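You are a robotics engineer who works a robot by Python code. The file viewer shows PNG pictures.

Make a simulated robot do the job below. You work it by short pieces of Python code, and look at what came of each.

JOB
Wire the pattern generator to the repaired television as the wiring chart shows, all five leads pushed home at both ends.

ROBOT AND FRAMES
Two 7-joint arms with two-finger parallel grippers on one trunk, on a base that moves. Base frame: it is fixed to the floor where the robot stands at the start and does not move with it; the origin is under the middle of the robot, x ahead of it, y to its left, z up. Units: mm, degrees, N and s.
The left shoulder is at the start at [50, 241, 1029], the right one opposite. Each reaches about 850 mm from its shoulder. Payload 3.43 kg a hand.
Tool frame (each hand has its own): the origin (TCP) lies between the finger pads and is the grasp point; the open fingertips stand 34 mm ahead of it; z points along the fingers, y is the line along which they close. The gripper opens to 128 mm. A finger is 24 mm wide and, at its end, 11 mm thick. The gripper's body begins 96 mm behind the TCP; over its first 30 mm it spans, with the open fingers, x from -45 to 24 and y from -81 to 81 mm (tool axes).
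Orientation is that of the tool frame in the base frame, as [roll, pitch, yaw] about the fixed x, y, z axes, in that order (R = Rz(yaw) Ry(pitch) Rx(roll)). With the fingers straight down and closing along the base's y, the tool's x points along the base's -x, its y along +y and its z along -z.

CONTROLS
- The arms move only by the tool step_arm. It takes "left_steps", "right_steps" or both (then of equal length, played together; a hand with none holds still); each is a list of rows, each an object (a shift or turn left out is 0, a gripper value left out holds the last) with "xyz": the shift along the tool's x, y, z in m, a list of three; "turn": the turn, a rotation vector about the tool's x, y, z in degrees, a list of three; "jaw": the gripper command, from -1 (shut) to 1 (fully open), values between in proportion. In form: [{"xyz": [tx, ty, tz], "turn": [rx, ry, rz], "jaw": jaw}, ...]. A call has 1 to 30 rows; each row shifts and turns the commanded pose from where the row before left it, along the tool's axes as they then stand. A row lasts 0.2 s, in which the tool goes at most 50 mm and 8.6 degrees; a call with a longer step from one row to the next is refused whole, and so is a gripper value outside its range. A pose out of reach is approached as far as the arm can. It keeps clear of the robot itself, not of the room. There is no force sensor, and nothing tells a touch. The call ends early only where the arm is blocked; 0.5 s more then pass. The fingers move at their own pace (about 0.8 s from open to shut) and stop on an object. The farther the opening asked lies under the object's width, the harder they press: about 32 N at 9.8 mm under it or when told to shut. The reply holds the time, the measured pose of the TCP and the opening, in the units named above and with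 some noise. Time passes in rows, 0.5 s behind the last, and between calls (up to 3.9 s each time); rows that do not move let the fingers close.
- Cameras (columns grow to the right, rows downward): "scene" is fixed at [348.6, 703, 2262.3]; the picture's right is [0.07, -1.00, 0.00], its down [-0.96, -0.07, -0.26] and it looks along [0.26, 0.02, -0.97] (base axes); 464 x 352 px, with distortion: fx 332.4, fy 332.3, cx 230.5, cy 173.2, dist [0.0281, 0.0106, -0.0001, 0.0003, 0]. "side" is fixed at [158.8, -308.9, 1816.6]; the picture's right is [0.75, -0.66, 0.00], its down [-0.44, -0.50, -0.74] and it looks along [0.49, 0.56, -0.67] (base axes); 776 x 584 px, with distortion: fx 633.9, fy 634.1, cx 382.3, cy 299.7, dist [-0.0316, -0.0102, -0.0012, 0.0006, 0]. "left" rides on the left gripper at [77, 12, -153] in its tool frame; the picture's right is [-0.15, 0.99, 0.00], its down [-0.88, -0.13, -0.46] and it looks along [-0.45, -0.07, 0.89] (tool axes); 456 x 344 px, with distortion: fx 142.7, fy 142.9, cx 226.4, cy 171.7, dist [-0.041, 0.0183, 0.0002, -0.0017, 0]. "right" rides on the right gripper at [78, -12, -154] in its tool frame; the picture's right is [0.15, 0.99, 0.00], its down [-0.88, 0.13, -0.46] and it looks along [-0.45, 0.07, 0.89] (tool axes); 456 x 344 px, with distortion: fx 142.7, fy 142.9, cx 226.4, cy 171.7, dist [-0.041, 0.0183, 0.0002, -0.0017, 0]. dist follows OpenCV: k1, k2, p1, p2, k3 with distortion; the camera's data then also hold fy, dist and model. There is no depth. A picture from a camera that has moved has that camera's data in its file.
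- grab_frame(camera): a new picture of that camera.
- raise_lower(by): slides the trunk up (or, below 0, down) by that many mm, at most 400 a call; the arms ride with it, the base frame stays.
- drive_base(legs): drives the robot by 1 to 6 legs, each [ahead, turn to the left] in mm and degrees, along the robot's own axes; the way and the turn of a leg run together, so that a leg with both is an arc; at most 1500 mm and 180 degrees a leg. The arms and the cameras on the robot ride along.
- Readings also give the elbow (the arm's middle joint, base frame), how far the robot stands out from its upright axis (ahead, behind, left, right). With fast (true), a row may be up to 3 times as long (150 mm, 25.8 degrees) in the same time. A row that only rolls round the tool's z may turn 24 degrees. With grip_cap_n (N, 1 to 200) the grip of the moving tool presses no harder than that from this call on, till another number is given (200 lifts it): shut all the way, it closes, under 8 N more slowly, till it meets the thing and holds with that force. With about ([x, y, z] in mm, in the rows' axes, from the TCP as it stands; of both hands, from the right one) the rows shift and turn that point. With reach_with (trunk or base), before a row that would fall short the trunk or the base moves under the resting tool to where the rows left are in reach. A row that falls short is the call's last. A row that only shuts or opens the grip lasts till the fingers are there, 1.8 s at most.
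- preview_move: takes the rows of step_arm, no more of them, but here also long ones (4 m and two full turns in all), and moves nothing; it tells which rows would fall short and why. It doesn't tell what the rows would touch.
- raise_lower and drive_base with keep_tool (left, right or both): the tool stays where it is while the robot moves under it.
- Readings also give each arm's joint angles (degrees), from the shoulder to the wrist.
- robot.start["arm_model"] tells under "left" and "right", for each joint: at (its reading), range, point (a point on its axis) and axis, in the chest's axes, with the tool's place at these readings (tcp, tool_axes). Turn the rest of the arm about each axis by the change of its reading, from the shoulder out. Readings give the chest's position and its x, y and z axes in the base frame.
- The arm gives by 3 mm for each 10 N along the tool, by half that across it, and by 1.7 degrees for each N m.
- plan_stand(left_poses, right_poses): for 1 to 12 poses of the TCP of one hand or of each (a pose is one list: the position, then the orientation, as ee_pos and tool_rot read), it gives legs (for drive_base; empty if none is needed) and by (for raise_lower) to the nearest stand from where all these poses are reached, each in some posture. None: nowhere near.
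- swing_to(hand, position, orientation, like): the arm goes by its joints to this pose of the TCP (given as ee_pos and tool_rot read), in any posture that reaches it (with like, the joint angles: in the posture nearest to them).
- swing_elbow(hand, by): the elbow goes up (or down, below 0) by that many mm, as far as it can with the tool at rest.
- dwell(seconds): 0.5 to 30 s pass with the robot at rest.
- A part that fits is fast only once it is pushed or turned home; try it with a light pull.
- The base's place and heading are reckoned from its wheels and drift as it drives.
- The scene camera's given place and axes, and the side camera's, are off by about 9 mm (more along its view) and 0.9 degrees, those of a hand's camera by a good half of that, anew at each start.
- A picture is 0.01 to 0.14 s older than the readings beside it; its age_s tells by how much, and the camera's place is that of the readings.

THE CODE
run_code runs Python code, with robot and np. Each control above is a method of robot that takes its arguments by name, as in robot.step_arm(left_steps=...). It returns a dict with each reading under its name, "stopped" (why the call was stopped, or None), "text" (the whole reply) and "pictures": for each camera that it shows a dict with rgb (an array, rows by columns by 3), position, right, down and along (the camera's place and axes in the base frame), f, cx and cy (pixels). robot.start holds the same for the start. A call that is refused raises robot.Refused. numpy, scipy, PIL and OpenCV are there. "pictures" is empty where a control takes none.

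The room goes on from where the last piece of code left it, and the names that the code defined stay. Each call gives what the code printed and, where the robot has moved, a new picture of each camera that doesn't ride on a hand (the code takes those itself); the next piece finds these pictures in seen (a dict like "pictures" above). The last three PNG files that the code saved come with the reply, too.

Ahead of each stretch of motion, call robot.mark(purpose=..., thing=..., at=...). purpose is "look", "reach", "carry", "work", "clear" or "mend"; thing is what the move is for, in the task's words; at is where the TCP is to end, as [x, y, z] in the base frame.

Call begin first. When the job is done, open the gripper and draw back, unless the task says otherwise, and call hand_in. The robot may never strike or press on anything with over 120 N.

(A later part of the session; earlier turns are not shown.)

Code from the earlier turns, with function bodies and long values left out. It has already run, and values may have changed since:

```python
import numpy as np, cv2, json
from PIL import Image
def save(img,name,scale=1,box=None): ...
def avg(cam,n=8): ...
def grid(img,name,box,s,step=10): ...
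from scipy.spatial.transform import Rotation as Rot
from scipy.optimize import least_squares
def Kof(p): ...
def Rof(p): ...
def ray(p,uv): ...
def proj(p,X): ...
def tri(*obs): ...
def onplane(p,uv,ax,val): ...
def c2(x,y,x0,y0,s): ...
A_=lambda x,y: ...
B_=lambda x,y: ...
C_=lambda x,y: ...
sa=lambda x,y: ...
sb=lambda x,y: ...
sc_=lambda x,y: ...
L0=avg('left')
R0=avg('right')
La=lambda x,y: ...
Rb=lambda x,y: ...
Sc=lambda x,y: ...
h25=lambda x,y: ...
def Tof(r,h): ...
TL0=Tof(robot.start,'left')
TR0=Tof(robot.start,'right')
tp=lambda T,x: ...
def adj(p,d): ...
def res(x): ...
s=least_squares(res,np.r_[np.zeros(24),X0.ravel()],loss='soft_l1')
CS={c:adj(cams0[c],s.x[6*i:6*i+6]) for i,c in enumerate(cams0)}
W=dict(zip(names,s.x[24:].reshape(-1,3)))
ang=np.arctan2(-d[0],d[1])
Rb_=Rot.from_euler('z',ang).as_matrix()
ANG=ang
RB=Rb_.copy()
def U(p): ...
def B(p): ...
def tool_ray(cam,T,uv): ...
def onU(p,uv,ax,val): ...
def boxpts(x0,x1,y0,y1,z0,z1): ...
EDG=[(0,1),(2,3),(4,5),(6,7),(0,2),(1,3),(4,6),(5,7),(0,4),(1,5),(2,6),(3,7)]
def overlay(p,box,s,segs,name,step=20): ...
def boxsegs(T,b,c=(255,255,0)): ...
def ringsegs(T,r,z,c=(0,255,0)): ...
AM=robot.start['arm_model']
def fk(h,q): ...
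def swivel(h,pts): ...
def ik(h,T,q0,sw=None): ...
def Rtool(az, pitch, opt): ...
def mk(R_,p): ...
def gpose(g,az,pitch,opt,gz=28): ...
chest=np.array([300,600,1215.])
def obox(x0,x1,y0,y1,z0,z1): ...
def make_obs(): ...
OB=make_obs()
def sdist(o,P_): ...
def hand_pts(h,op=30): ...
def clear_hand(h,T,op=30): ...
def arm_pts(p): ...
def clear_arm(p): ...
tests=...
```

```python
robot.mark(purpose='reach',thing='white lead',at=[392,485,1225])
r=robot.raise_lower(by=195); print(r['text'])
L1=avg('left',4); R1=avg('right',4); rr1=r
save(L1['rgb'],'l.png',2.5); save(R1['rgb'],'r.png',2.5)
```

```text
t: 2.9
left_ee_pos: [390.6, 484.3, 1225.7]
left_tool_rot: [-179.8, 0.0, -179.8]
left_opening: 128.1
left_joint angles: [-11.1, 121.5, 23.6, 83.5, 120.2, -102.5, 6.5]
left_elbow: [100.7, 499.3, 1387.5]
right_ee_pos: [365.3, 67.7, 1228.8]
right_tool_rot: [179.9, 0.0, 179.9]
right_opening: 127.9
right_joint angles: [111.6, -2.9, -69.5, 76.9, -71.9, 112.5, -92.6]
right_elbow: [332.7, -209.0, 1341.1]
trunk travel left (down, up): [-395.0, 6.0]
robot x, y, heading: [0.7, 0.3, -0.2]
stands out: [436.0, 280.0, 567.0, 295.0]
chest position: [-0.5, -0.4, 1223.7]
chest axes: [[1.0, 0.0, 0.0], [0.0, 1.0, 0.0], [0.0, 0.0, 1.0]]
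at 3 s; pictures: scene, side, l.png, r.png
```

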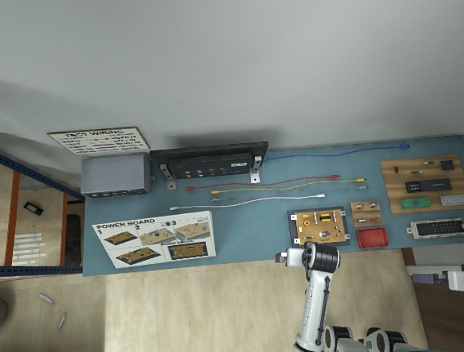

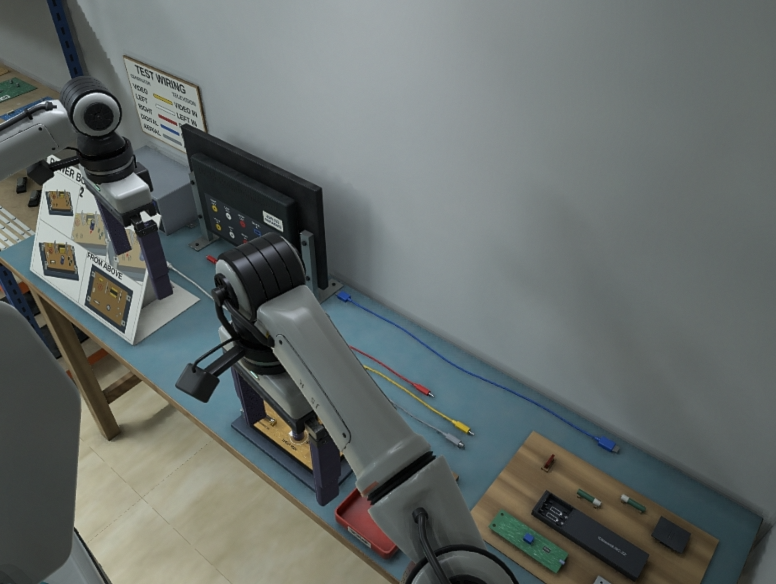

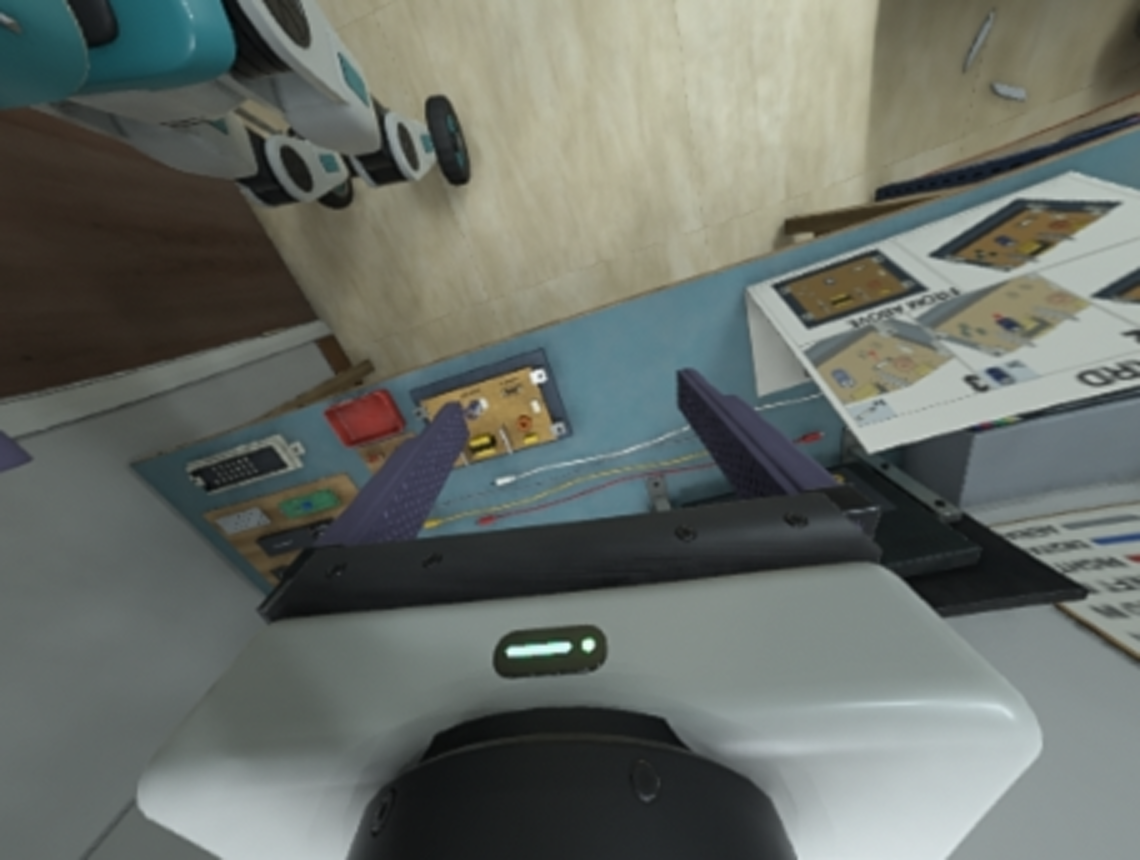

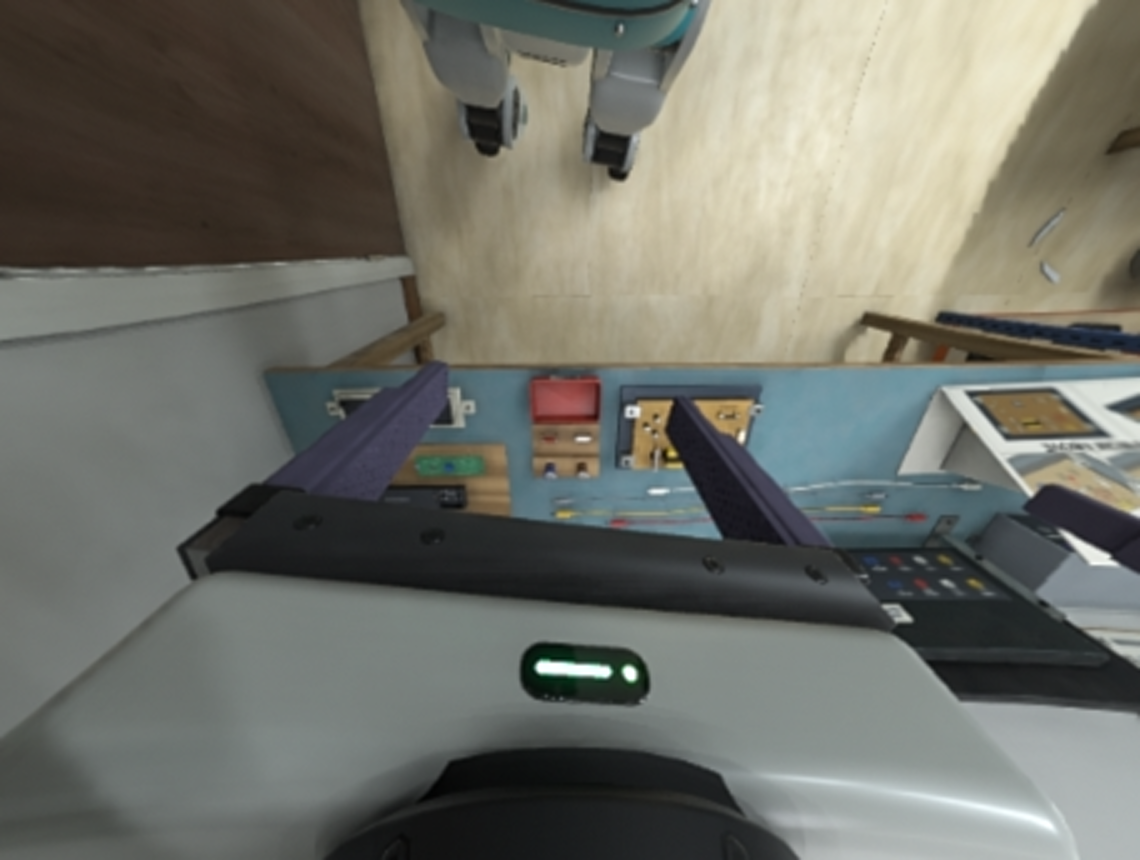

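```python
def rect(p,o,e1,e2,w,h,s,name=None,gain=1):
    # o,e1,e2 in base frame; picture of the plane, s px per mm
    a,b=np.meshgrid((np.arange(int(w*s))+.5)/s,(np.arange(int(h*s))+.5)/s)
    X=np.array(o)+a[...,None]*np.array(e1)+b[...,None]*np.array(e2)
    q=proj(p,X.reshape(-1,3)).reshape(a.shape+(2,)).astype(np.float32)
    im=cv2.remap(p['rgb'],q[...,0],q[...,1],cv2.INTER_CUBIC)
    if gain!=1: im=np.clip(im*float(gain),0,255).astype(np.uint8)
    if name: Image.fromarray(im).save(name)
    return im
L1=avg('left',12); L1c=adj(L1,s.x[12:18]); BA0=s.x.copy()
ims=[rect(p,B([971,1250,1180]),B([0,-1,0]),[0,0,-1],340,250,2) for p in(L1c,CS['sc'],CS['sd'])]
Image.fromarray(np.vstack([np.hstack(ims[:2]),np.hstack([ims[2],ims[2]*0])])).save('a.png')
ims=[rect(p,B([851,820,990]),B([0,-1,0]),[0,0,-1],290,130,4,gain=1.6) for p in(CS['sd'],CS['R'])]
Image.fromarray(np.vstack(ims)).save('b.png')
print(tri((L1c,h25(75,92)),(adj(R1,BA0[18:24]),h25(610,48))), tri((L1c,h25(8,20)),(adj(R1,BA0[18:24]),h25(619,28))))
```

```text
(array([125.9,  75.1, 953.8]), array([0.6, 0.6])) (array([106.4,  80.9, 966.4]), array([11.2, 11.2]))
at 3 s; pictures: a.png, b.png
```

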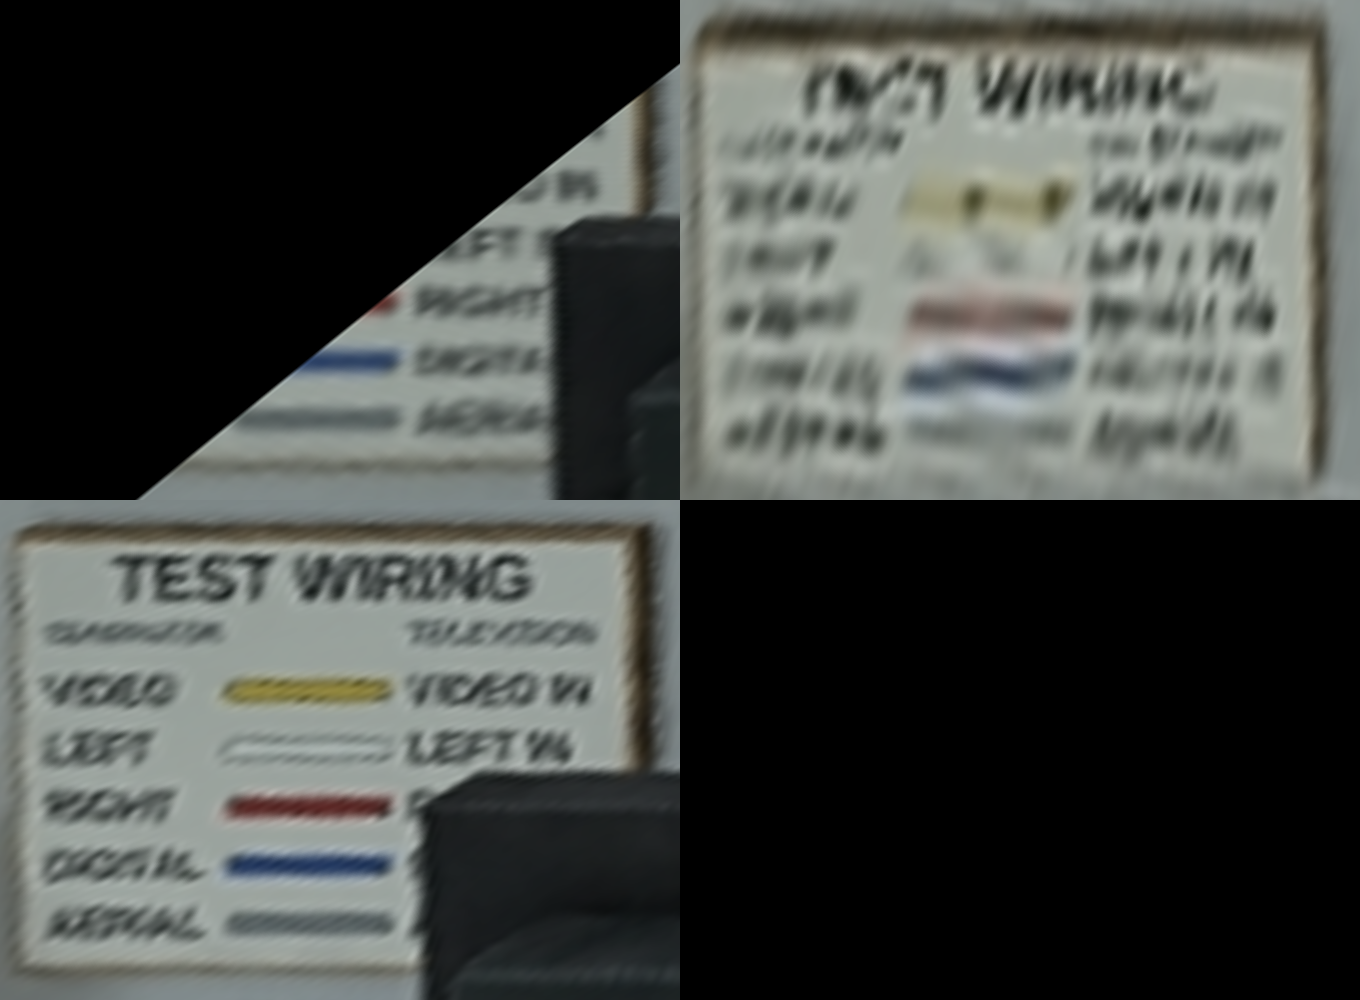

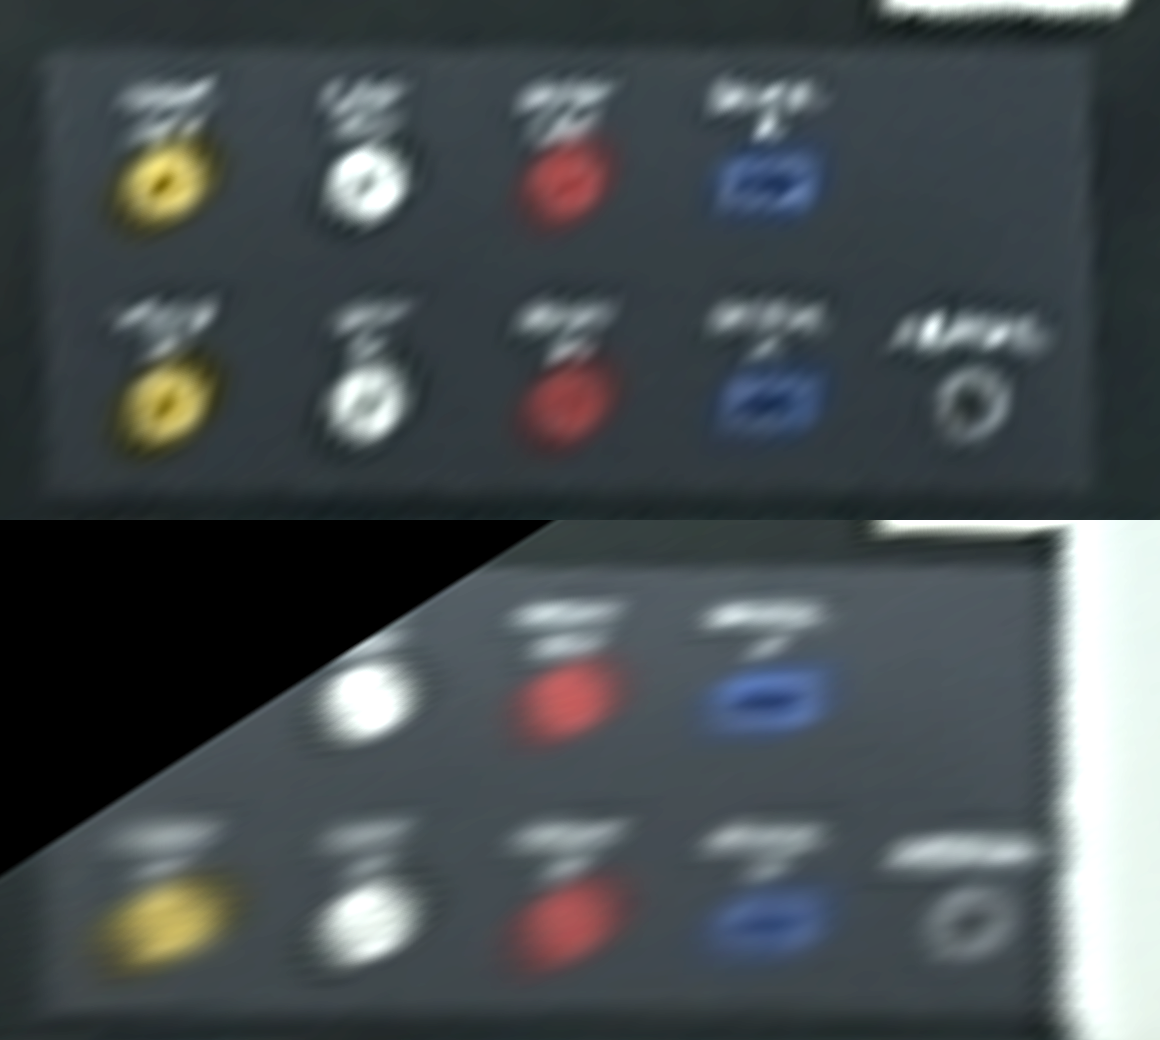

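```python
rad=100.; h0=np.radians(-0.2)-ANG
def f(x):
    a,sl=x; return [rad*(np.sin(a)-np.sin(h0))+sl*np.cos(a)+rad*np.sin(a)-205, rad*(np.cos(h0)-np.cos(a))+sl*np.sin(a)+rad*(1-np.cos(a))-610]
a,sl=least_squares(f,[1.5,400]).x
legs=[[float(rad*(a-h0)),float(np.degrees(a-h0))],[float(sl),0.],[float(rad*a),float(-np.degrees(a))]]; print(legs)
robot.mark(purpose='reach',thing='white lead',at=B([570,678,1229]).tolist())
r=robot.drive_base(legs=legs); print(r['text'])
L2=avg('left',8); R2=avg('right',8); rr2=r
save(L2['rgb'],'l.png',2.5); save(R2['rgb'],'r.png',2.5)
```

```text
[[175.77025677306176, 100.70893877027211], [406.06979814698155, 0.0], [159.75749962126727, -91.53430473861464]]
t: 13.9
left_ee_pos: [433.9, 1153.7, 1225.0]
left_tool_rot: [179.9, 0.0, -173.4]
left_opening: 128.1
left_joint angles: [-11.2, 121.6, 23.7, 83.4, 120.3, -102.5, 6.5]
left_elbow: [143.3, 1135.8, 1388.9]
right_ee_pos: [457.9, 735.4, 1230.3]
right_tool_rot: [-180.0, 0.1, -173.4]
right_opening: 127.9
right_joint angles: [111.6, -3.0, -69.5, 76.6, -71.9, 112.6, -92.7]
right_elbow: [457.2, 461.4, 1344.3]
trunk travel left (down, up): [-395.0, 6.0]
robot x, y, heading: [102.3, 628.0, 6.4]
stands out: [436.0, 280.0, 567.0, 295.0]
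chest position: [101.5, 626.5, 1223.4]
chest axes: [[0.9934, 0.1151, 0.0001], [-0.1151, 0.9934, 0.0001], [0.0, -0.0001, 1.0]]
cut short: leg 1
at 14 s; pictures: scene, side, l.png, r.png
```

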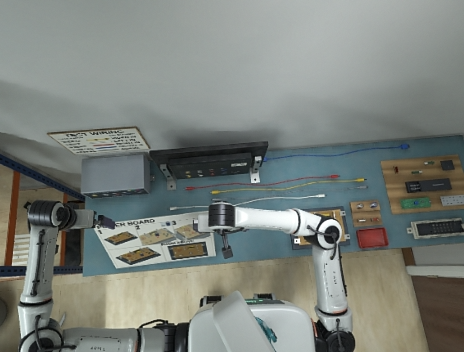

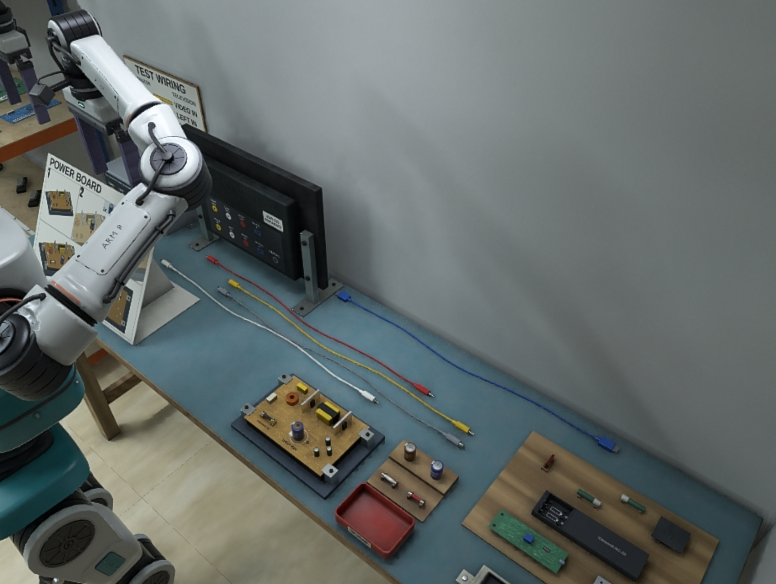

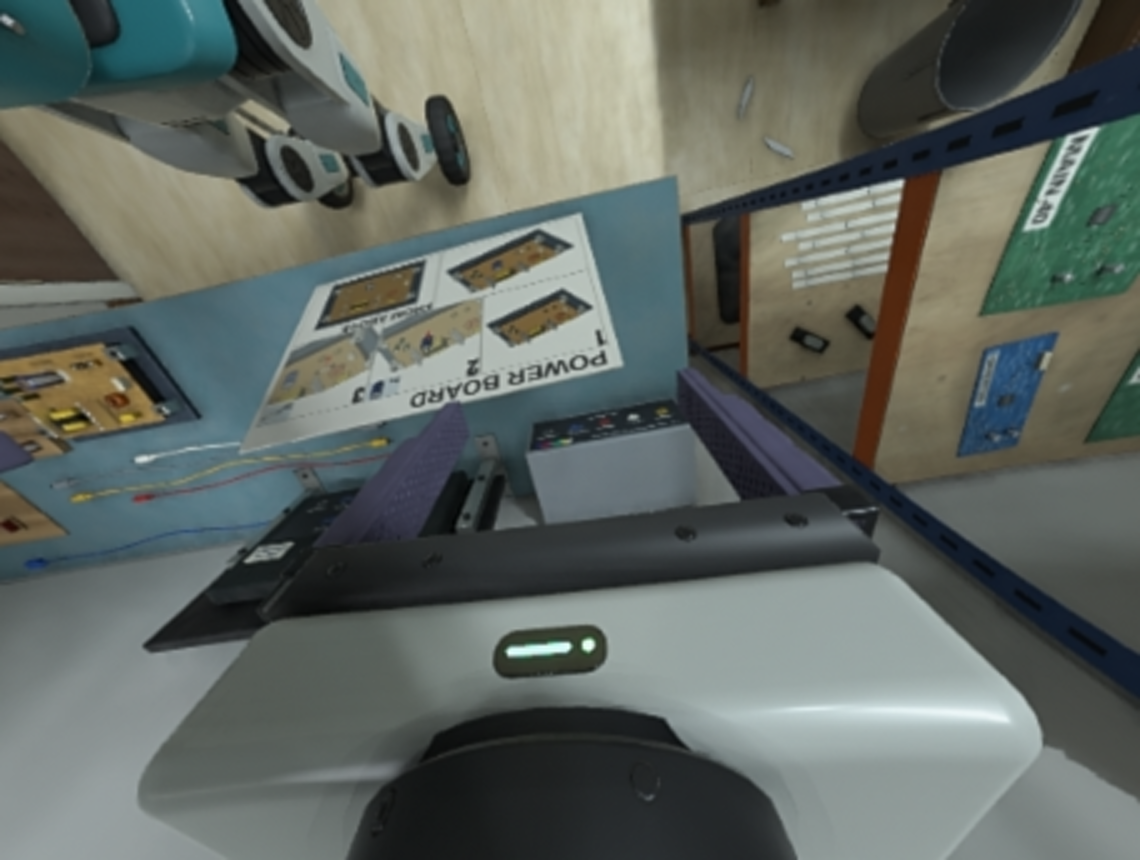

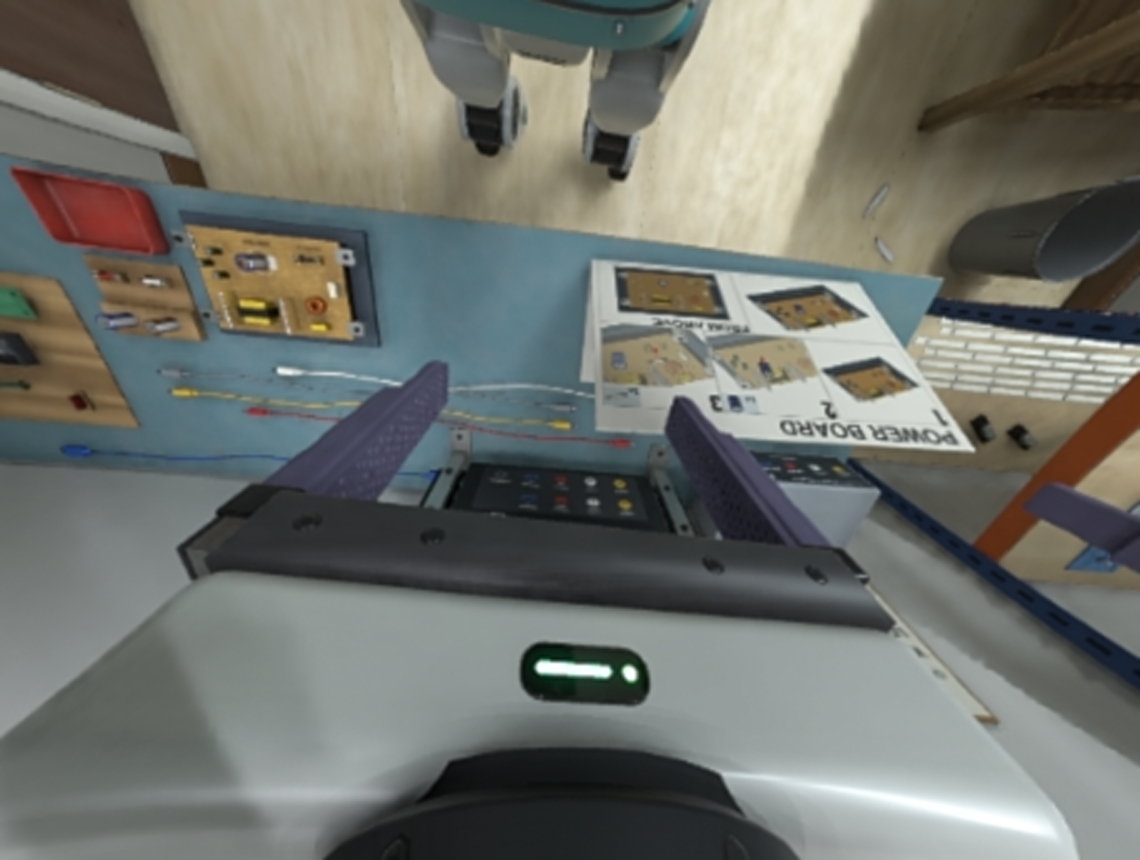

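```python
print(rr2['stopped'], [k for k in rr2])
def Tcam(p): return mk(Rof(p),p['position'])
def withT(p,T):
    q=dict(p); q['position']=T[:3,3].copy(); q['right'],q['down'],q['along']=T[:3,:3].T; return q
HE={'left':np.linalg.inv(Tcam(L0))@Tcam(CS['L']),'right':np.linalg.inv(Tcam(R0))@Tcam(CS['R'])}
ob2=[('right','footR',h25(460,437)),('right','footL',h25(662,455)),('right','tvYl',h25(620,486)),('right','tvA',h25(499,476)),('right','whiteR',h25(286,371)),('right','yelR',h25(183,393)),('right','redR',h25(258,412)),('right','yelL',h25(561,425)),('right','redL',h25(621,443)),('right','signTL',h25(974,450)),('right','brNL',h25(347,257)),('right','brFL',h25(357,329)),('right','signBR',h25(591,259)),
('left','signTL',h25(623,366)),('left','signTR',h25(240,451)),('left','genTFR',h25(528,453)),('left','footL',h25(486,443)),('left','yelL',h25(378,442)),('left','tvTR',h25(145,650))]
pc={'left':L2,'right':R2}
def Dm(x): return mk(Rot.from_euler('z',x[2],degrees=True).as_matrix(),[x[0],x[1],0])
f=lambda x:np.concatenate([proj(withT(pc[h],Dm(x)@Tcam(pc[h])@HE[h]),W[k])-uv for h,k,uv in ob2])
s2=least_squares(f,[0,0,0.],loss='soft_l1'); print(s2.x,s2.fun.reshape(-1,2).T)
OD=Dm(s2.x)   # odometry frame -> start base frame
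x,y,hd=rr2['robot x, y, heading']; print('robot in bench',U(tp(OD,[x,y,0])),hd+s2.x[2]-np.degrees(ANG))
L2c=withT(L2,OD@Tcam(L2)@HE['left']); R2c=withT(R2,OD@Tcam(R2)@HE['right'])
ims=[rect(p,B([813,1240,920]),B([0,-1,0]),[0,0,-1],290,130,4,gain=1.6) for p in(L2c,R2c)]
Image.fromarray(np.vstack(ims)).save('b.png')
grid(seen['side']['rgb'],'a.png',(0,260,200,584),4,20)
```

```text
None ['stopped', 'text', 't', 'left_ee_pos', 'left_tool_rot', 'left_opening', 'left_joint angles', 'left_elbow', 'right_ee_pos', 'right_tool_rot', 'right_opening', 'right_joint angles', 'right_elbow', 'trunk travel left (down, up)', 'robot x, y, heading', 'stands out', 'chest position', 'chest axes', 'cut short', 'pictures']
[11.8  4.6 -0.4] [[ 0.1 -0.4  0.   0.8  0.5  0.2 -0.5  0.7  0.4  0.1 -0.9  0.4  0.1  0.5 -3.  -0.4 -0.1  0.4 -0.5]
 [ 0.2 -0.2 -0.5 -0.4  0.  -0.2 -0.   0.2  0.3  0.5 -0.2  0.3  0.8 -0.7  0.5  0.6  0.1 -0.3  2. ]]
robot in bench [215.2 605.8   0. ] -2.9280416817558557
at 14 s; pictures: b.png, a.png
```

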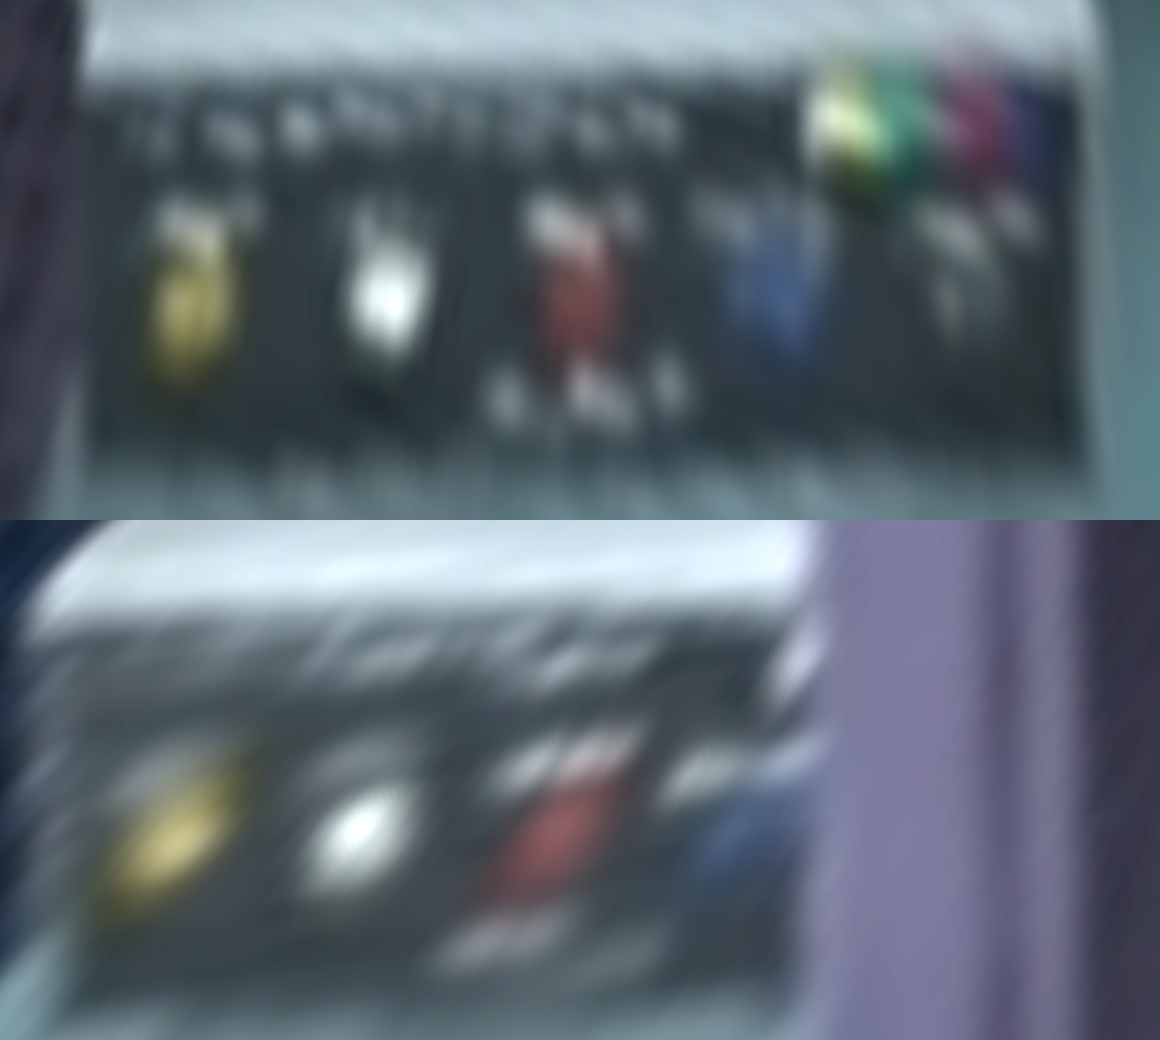

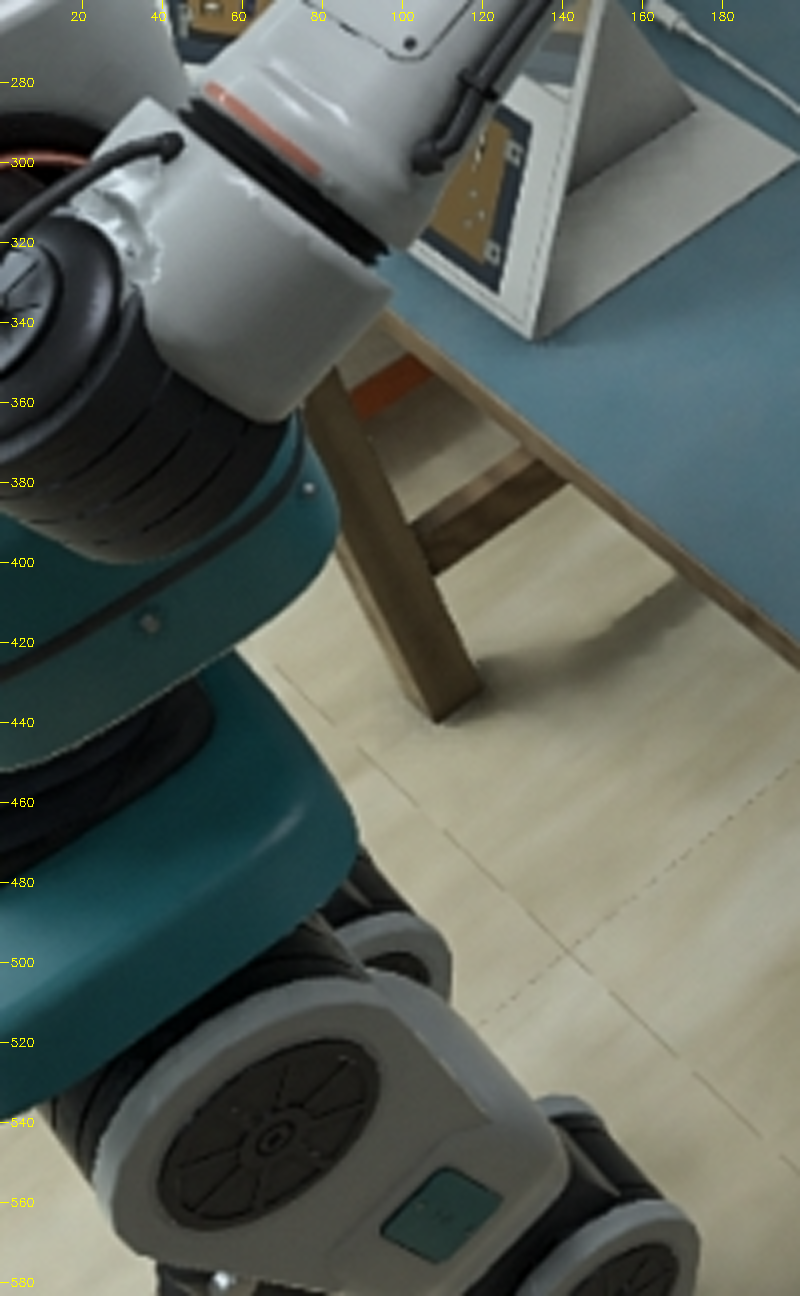

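```python
robot.mark(purpose='reach',thing='white lead',at=B([680,682,1229]).tolist())
r=robot.drive_base(legs=[[102,4.5]]); print(r['text'])
L3=avg('left',8); R3=avg('right',8); rr3=r; SC3=avg('scene',6); SD3=avg('side',6)
save(L3['rgb'],'l.png',3); save(R3['rgb'],'r.png',3)
```

```text
t: 15.6
left_ee_pos: [489.3, 1194.5, 1225.8]
left_tool_rot: [-180.0, 0.1, -168.8]
left_opening: 128.1
left_joint angles: [-11.2, 121.6, 23.7, 83.3, 120.3, -102.5, 6.5]
left_elbow: [202.1, 1152.8, 1386.5]
right_ee_pos: [547.2, 779.8, 1229.8]
right_tool_rot: [180.0, 0.0, -168.9]
right_opening: 127.9
right_joint angles: [111.6, -3.0, -69.5, 76.6, -71.9, 112.6, -92.7]
right_elbow: [568.3, 502.9, 1344.4]
trunk travel left (down, up): [-395.0, 6.0]
robot x, y, heading: [200.9, 644.5, 11.3]
stands out: [436.0, 280.0, 567.0, 295.0]
chest position: [199.2, 641.6, 1224.1]
chest axes: [[0.9807, 0.1954, 0.0004], [-0.1954, 0.9807, 0.0], [-0.0004, -0.0001, 1.0]]
at 16 s; pictures: scene, side, l.png, r.png
```

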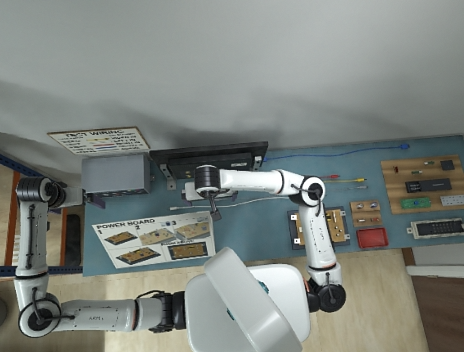

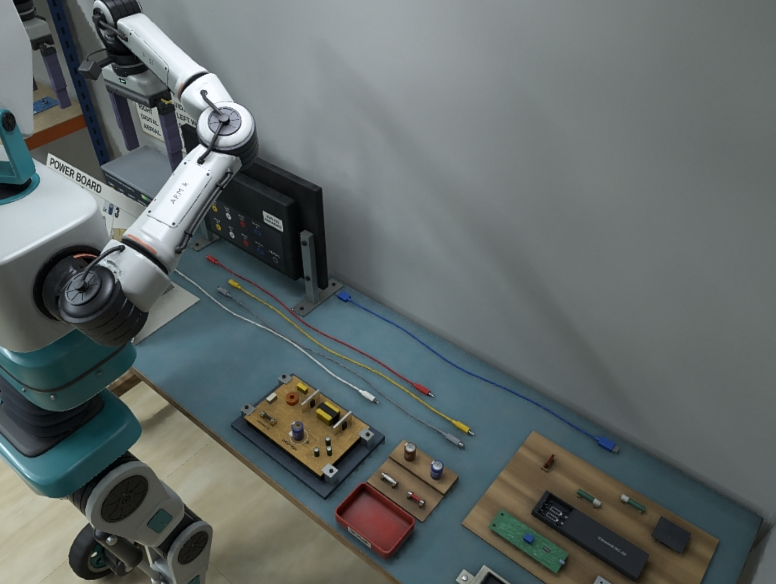

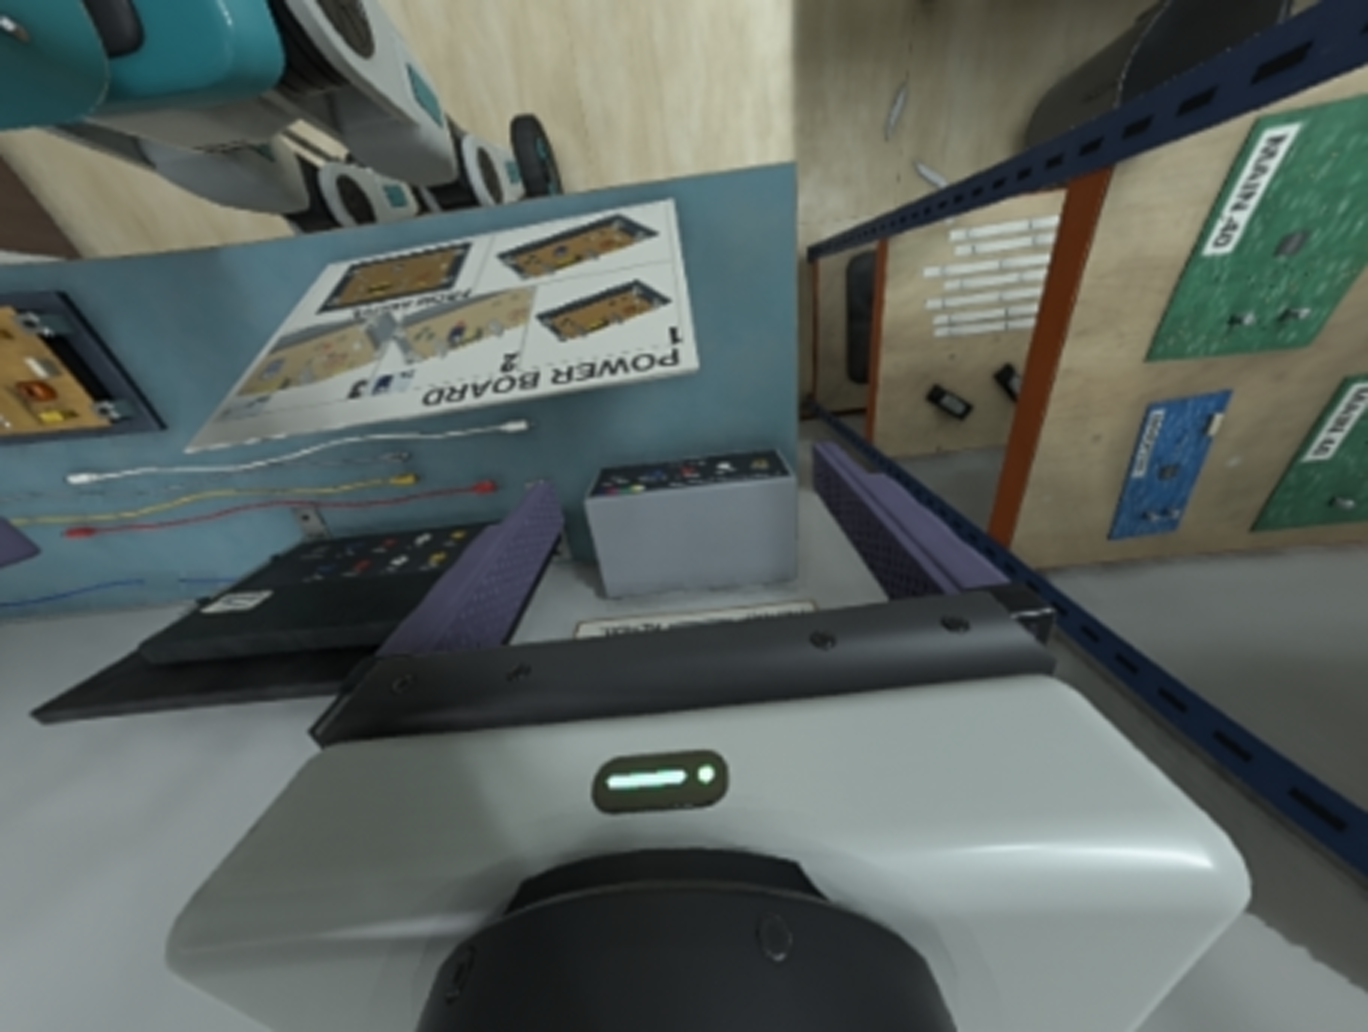

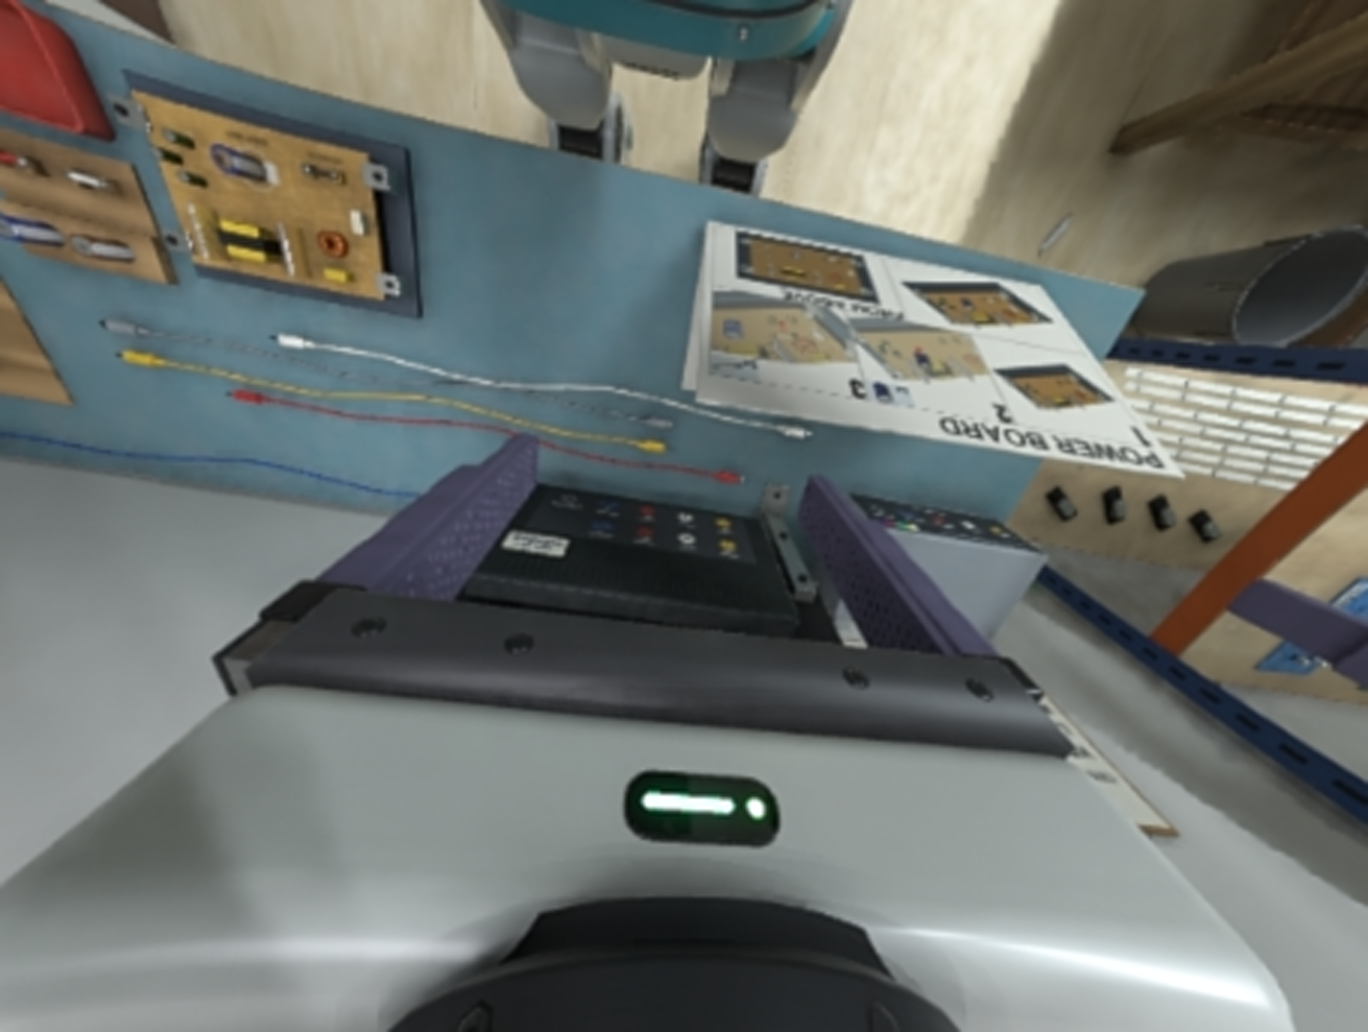

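```python
rs=[robot.grab_frame(camera='left') for i in range(10)]
print([k for k in rs[0]])
print(np.array([np.r_[q['pictures']['left']['position'],q['pictures']['left']['along']*1000] for q in rs]))
print(rs[0]['text'])
h3=lambda x,y:c2(x,y,0,0,3)
ob3=[('right','footL',h3(777,495)),('right','tvYl',h3(724,525)),('right','tvWl',h3(685,519)),('right','tvWu',h3(686,539)),('right','tvA',h3(569,499)),('right','whiteR',h3(291,341)),('right','yelR',h3(139,358)),('right','redR',h3(248,398)),('right','yelL',h3(651,446)),('right','redL',h3(729,478)),('right','signTL',h3(1184,476)),('right','brNL',h3(377,177)),('right','brFL',h3(391,285)),('right','brFR',h3(173,241)),('right','signBR',h3(706,222)),
('left','signTL',h3(699,370)),('left','signTR',h3(185,451)),('left','genTFR',h3(585,499)),('left','genTFL',h3(797,477)),('left','footR',h3(307,517)),('left','yelL',h3(403,480)),('left','redL',h3(485,487)),('left','whiteR',h3(78,478))]
pc={'left':L3,'right':R3}
f=lambda x:np.concatenate([proj(withT(pc[h],Dm(x)@Tcam(pc[h])@HE[h]),W[k])-uv for h,k,uv in ob3])
s3=least_squares(f,[0,0,0.],loss='soft_l1'); print(s3.x,s3.fun.reshape(-1,2).T)
OD=Dm(s3.x); x,y,hd=rr3['robot x, y, heading']; print('robot in bench',U(tp(OD,[x,y,0])),hd+s3.x[2]-np.degrees(ANG))
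```

```text
['stopped', 'text', 'taken', 'pictures']
[[ 412.8 1189.2 1376.7  455.6   21.8 -890. ]
 [ 412.8 1189.2 1376.7  455.6   21.8 -890. ]
 [ 412.8 1189.2 1376.7  455.6   21.8 -890. ]
 [ 412.8 1189.2 1376.7  455.6   21.8 -890. ]
 [ 412.8 1189.2 1376.7  455.6   21.8 -890. ]
 [ 412.8 1189.2 1376.7  455.6   21.8 -890. ]
 [ 412.8 1189.2 1376.7  455.6   21.8 -890. ]
 [ 412.8 1189.2 1376.7  455.6   21.8 -890. ]
 [ 412.8 1189.2 1376.7  455.6   21.8 -890. ]
 [ 412.8 1189.2 1376.7  455.6   21.8 -890. ]]
taken
[ 8.5  4.3 -0.5] [[ 0.1 -0.4  0.1 -0.1 -0.1  0.3  0.3 -0.3  1.2  0.  -0.5 -0.5 -0.2  0.1 -0.   0.8 -3.4  0.5  0.4 -0.7  0.5 -0.2 -1. ]
 [ 0.8 -0.1 -0.1  0.2  0.2  0.3  0.4 -0.3  0.6  0.2  0.7 -0.3  0.4  0.2  0.6 -1.6 -0.4  0.5  0.2 -0.  -0.6 -0.3 -0.3]]
robot in bench [312.9 605.7   0. ] 1.860132088022187
at 16 s; pictures: none, as the robot has not moved
```

```python
np.set_printoptions(precision=2)
for rr,l,r_ in((robot.start,robot.start['pictures']['left'],robot.start['pictures']['right']),(robot.start,L0,R0),(rr1,L1,R1),(rr2,L2,R2),(rr3,L3,R3)):
    for h,p in(('left',l),('right',r_)):
        m=np.linalg.inv(Tof(rr,h))@Tcam(p); print(h,m[:3,3],Rot.from_matrix(m[:3,:3]).as_euler('xyz',degrees=True),end=' | ')
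    print()
# is picture noise new at each grab?
a=rs[0]['pictures']['left']['rgb'].astype(float); b=rs[1]['pictures']['left']['rgb'].astype(float); print('noise',(a-b).std()/1.414)
def fkbase(r,h):
    C=mk(np.array(r['chest axes']).T,r['chest position']); return C@fk(h,r[h+'_joint angles'])[0]
for rr in(robot.start,rr1,rr2,rr3): print([ (fkbase(rr,h)[:3,3]-rr[h+'_ee_pos']) for h in('left','right')])
```

```text
left [  77.26   10.9  -152.22] [-27.11   0.04  98.64] | right [  78.88  -10.77 -152.82] [-27.08  -0.06  81.57] | 
left [  77.26   10.9  -152.22] [-27.11   0.04  98.64] | right [  78.88  -10.77 -152.82] [-27.08  -0.06  81.57] | 
left [  76.06   10.14 -150.54] [-27.2    0.12  98.66] | right [  77.08  -12.37 -152.92] [-27.24  -0.06  81.5 ] | 
left [  77.26    9.41 -152.38] [-27.08  -0.09  98.37] | right [  80.62  -11.78 -152.84] [-26.96  -0.03  81.6 ] | 
left [  75.81    9.66 -151.03] [-27.03  -0.05  98.39] | right [  79.27  -10.84 -153.3 ] [-27.05  -0.04  81.38] | 
noise 1.5510421934752083
[array([-0.06, -0.98,  0.32]), array([ 0.29, -0.69, -0.18])]
[array([ 0.03,  0.71, -1.4 ]), array([ 0.39, -1.13, -0.12])]
[array([ 0.75, -0.38, -0.37]), array([ 0.17, -0.01, -1.66])]
[array([-0.78, -0.42, -0.15]), array([-1.48, -0.72, -0.36])]
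at 16 s; pictures: none, as the robot has not moved
```

```python
for rr,l,r_ in((robot.start,L0,R0),(rr1,L1,R1),(rr2,L2,R2),(rr3,L3,R3)):
    m=np.linalg.inv(Tcam(l))@Tcam(r_); m2=np.linalg.inv(Tof(rr,'left'))@Tof(rr,'right')
    print(m[:3,3],Rot.from_matrix(m[:3,:3]).as_euler('xyz',degrees=True),'|',m2[:3,3],Rot.from_matrix(m2[:3,:3]).as_euler('xyz',degrees=True), l['position'][2],r_['position'][2])
q=robot.preview_move(left_steps=[{'xyz':[0,0,.9]}]); print(q['text'])
```

```text
[-439.58   36.29   12.61] [ -0.98   7.65 -14.97] | [  26.76 -418.52   -4.47] [-0.2  0.   0.3] 1182.2 1188.0
[-438.6    36.58   13.33] [ -1.05   7.73 -15.02] | [  26.75 -416.52   -1.65] [-0.3  0.   0.3] 1376.2 1381.7
[-438.58   35.     11.51] [ -0.99   7.5  -15.06] | [  24.24 -418.28   -6.03] [ 0.1 -0.1 -0. ] 1377.4 1383.0
[-437.66   35.97   11.55] [ -0.94   7.62 -15.14] | [  23.74 -418.05   -4.04] [0.  0.1 0.1] 1376.7 1383.1
left hand would fall short: row 1 (row 1: joint 1 at its end (1 is at the shoulder); short by 466.0 mm and 0.0 degrees; the last pose is in reach with the trunk moved by -300.0 mm; with reach_with the robot looks for a place from which the rows are in reach)
at 16 s; pictures: scene, side
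```

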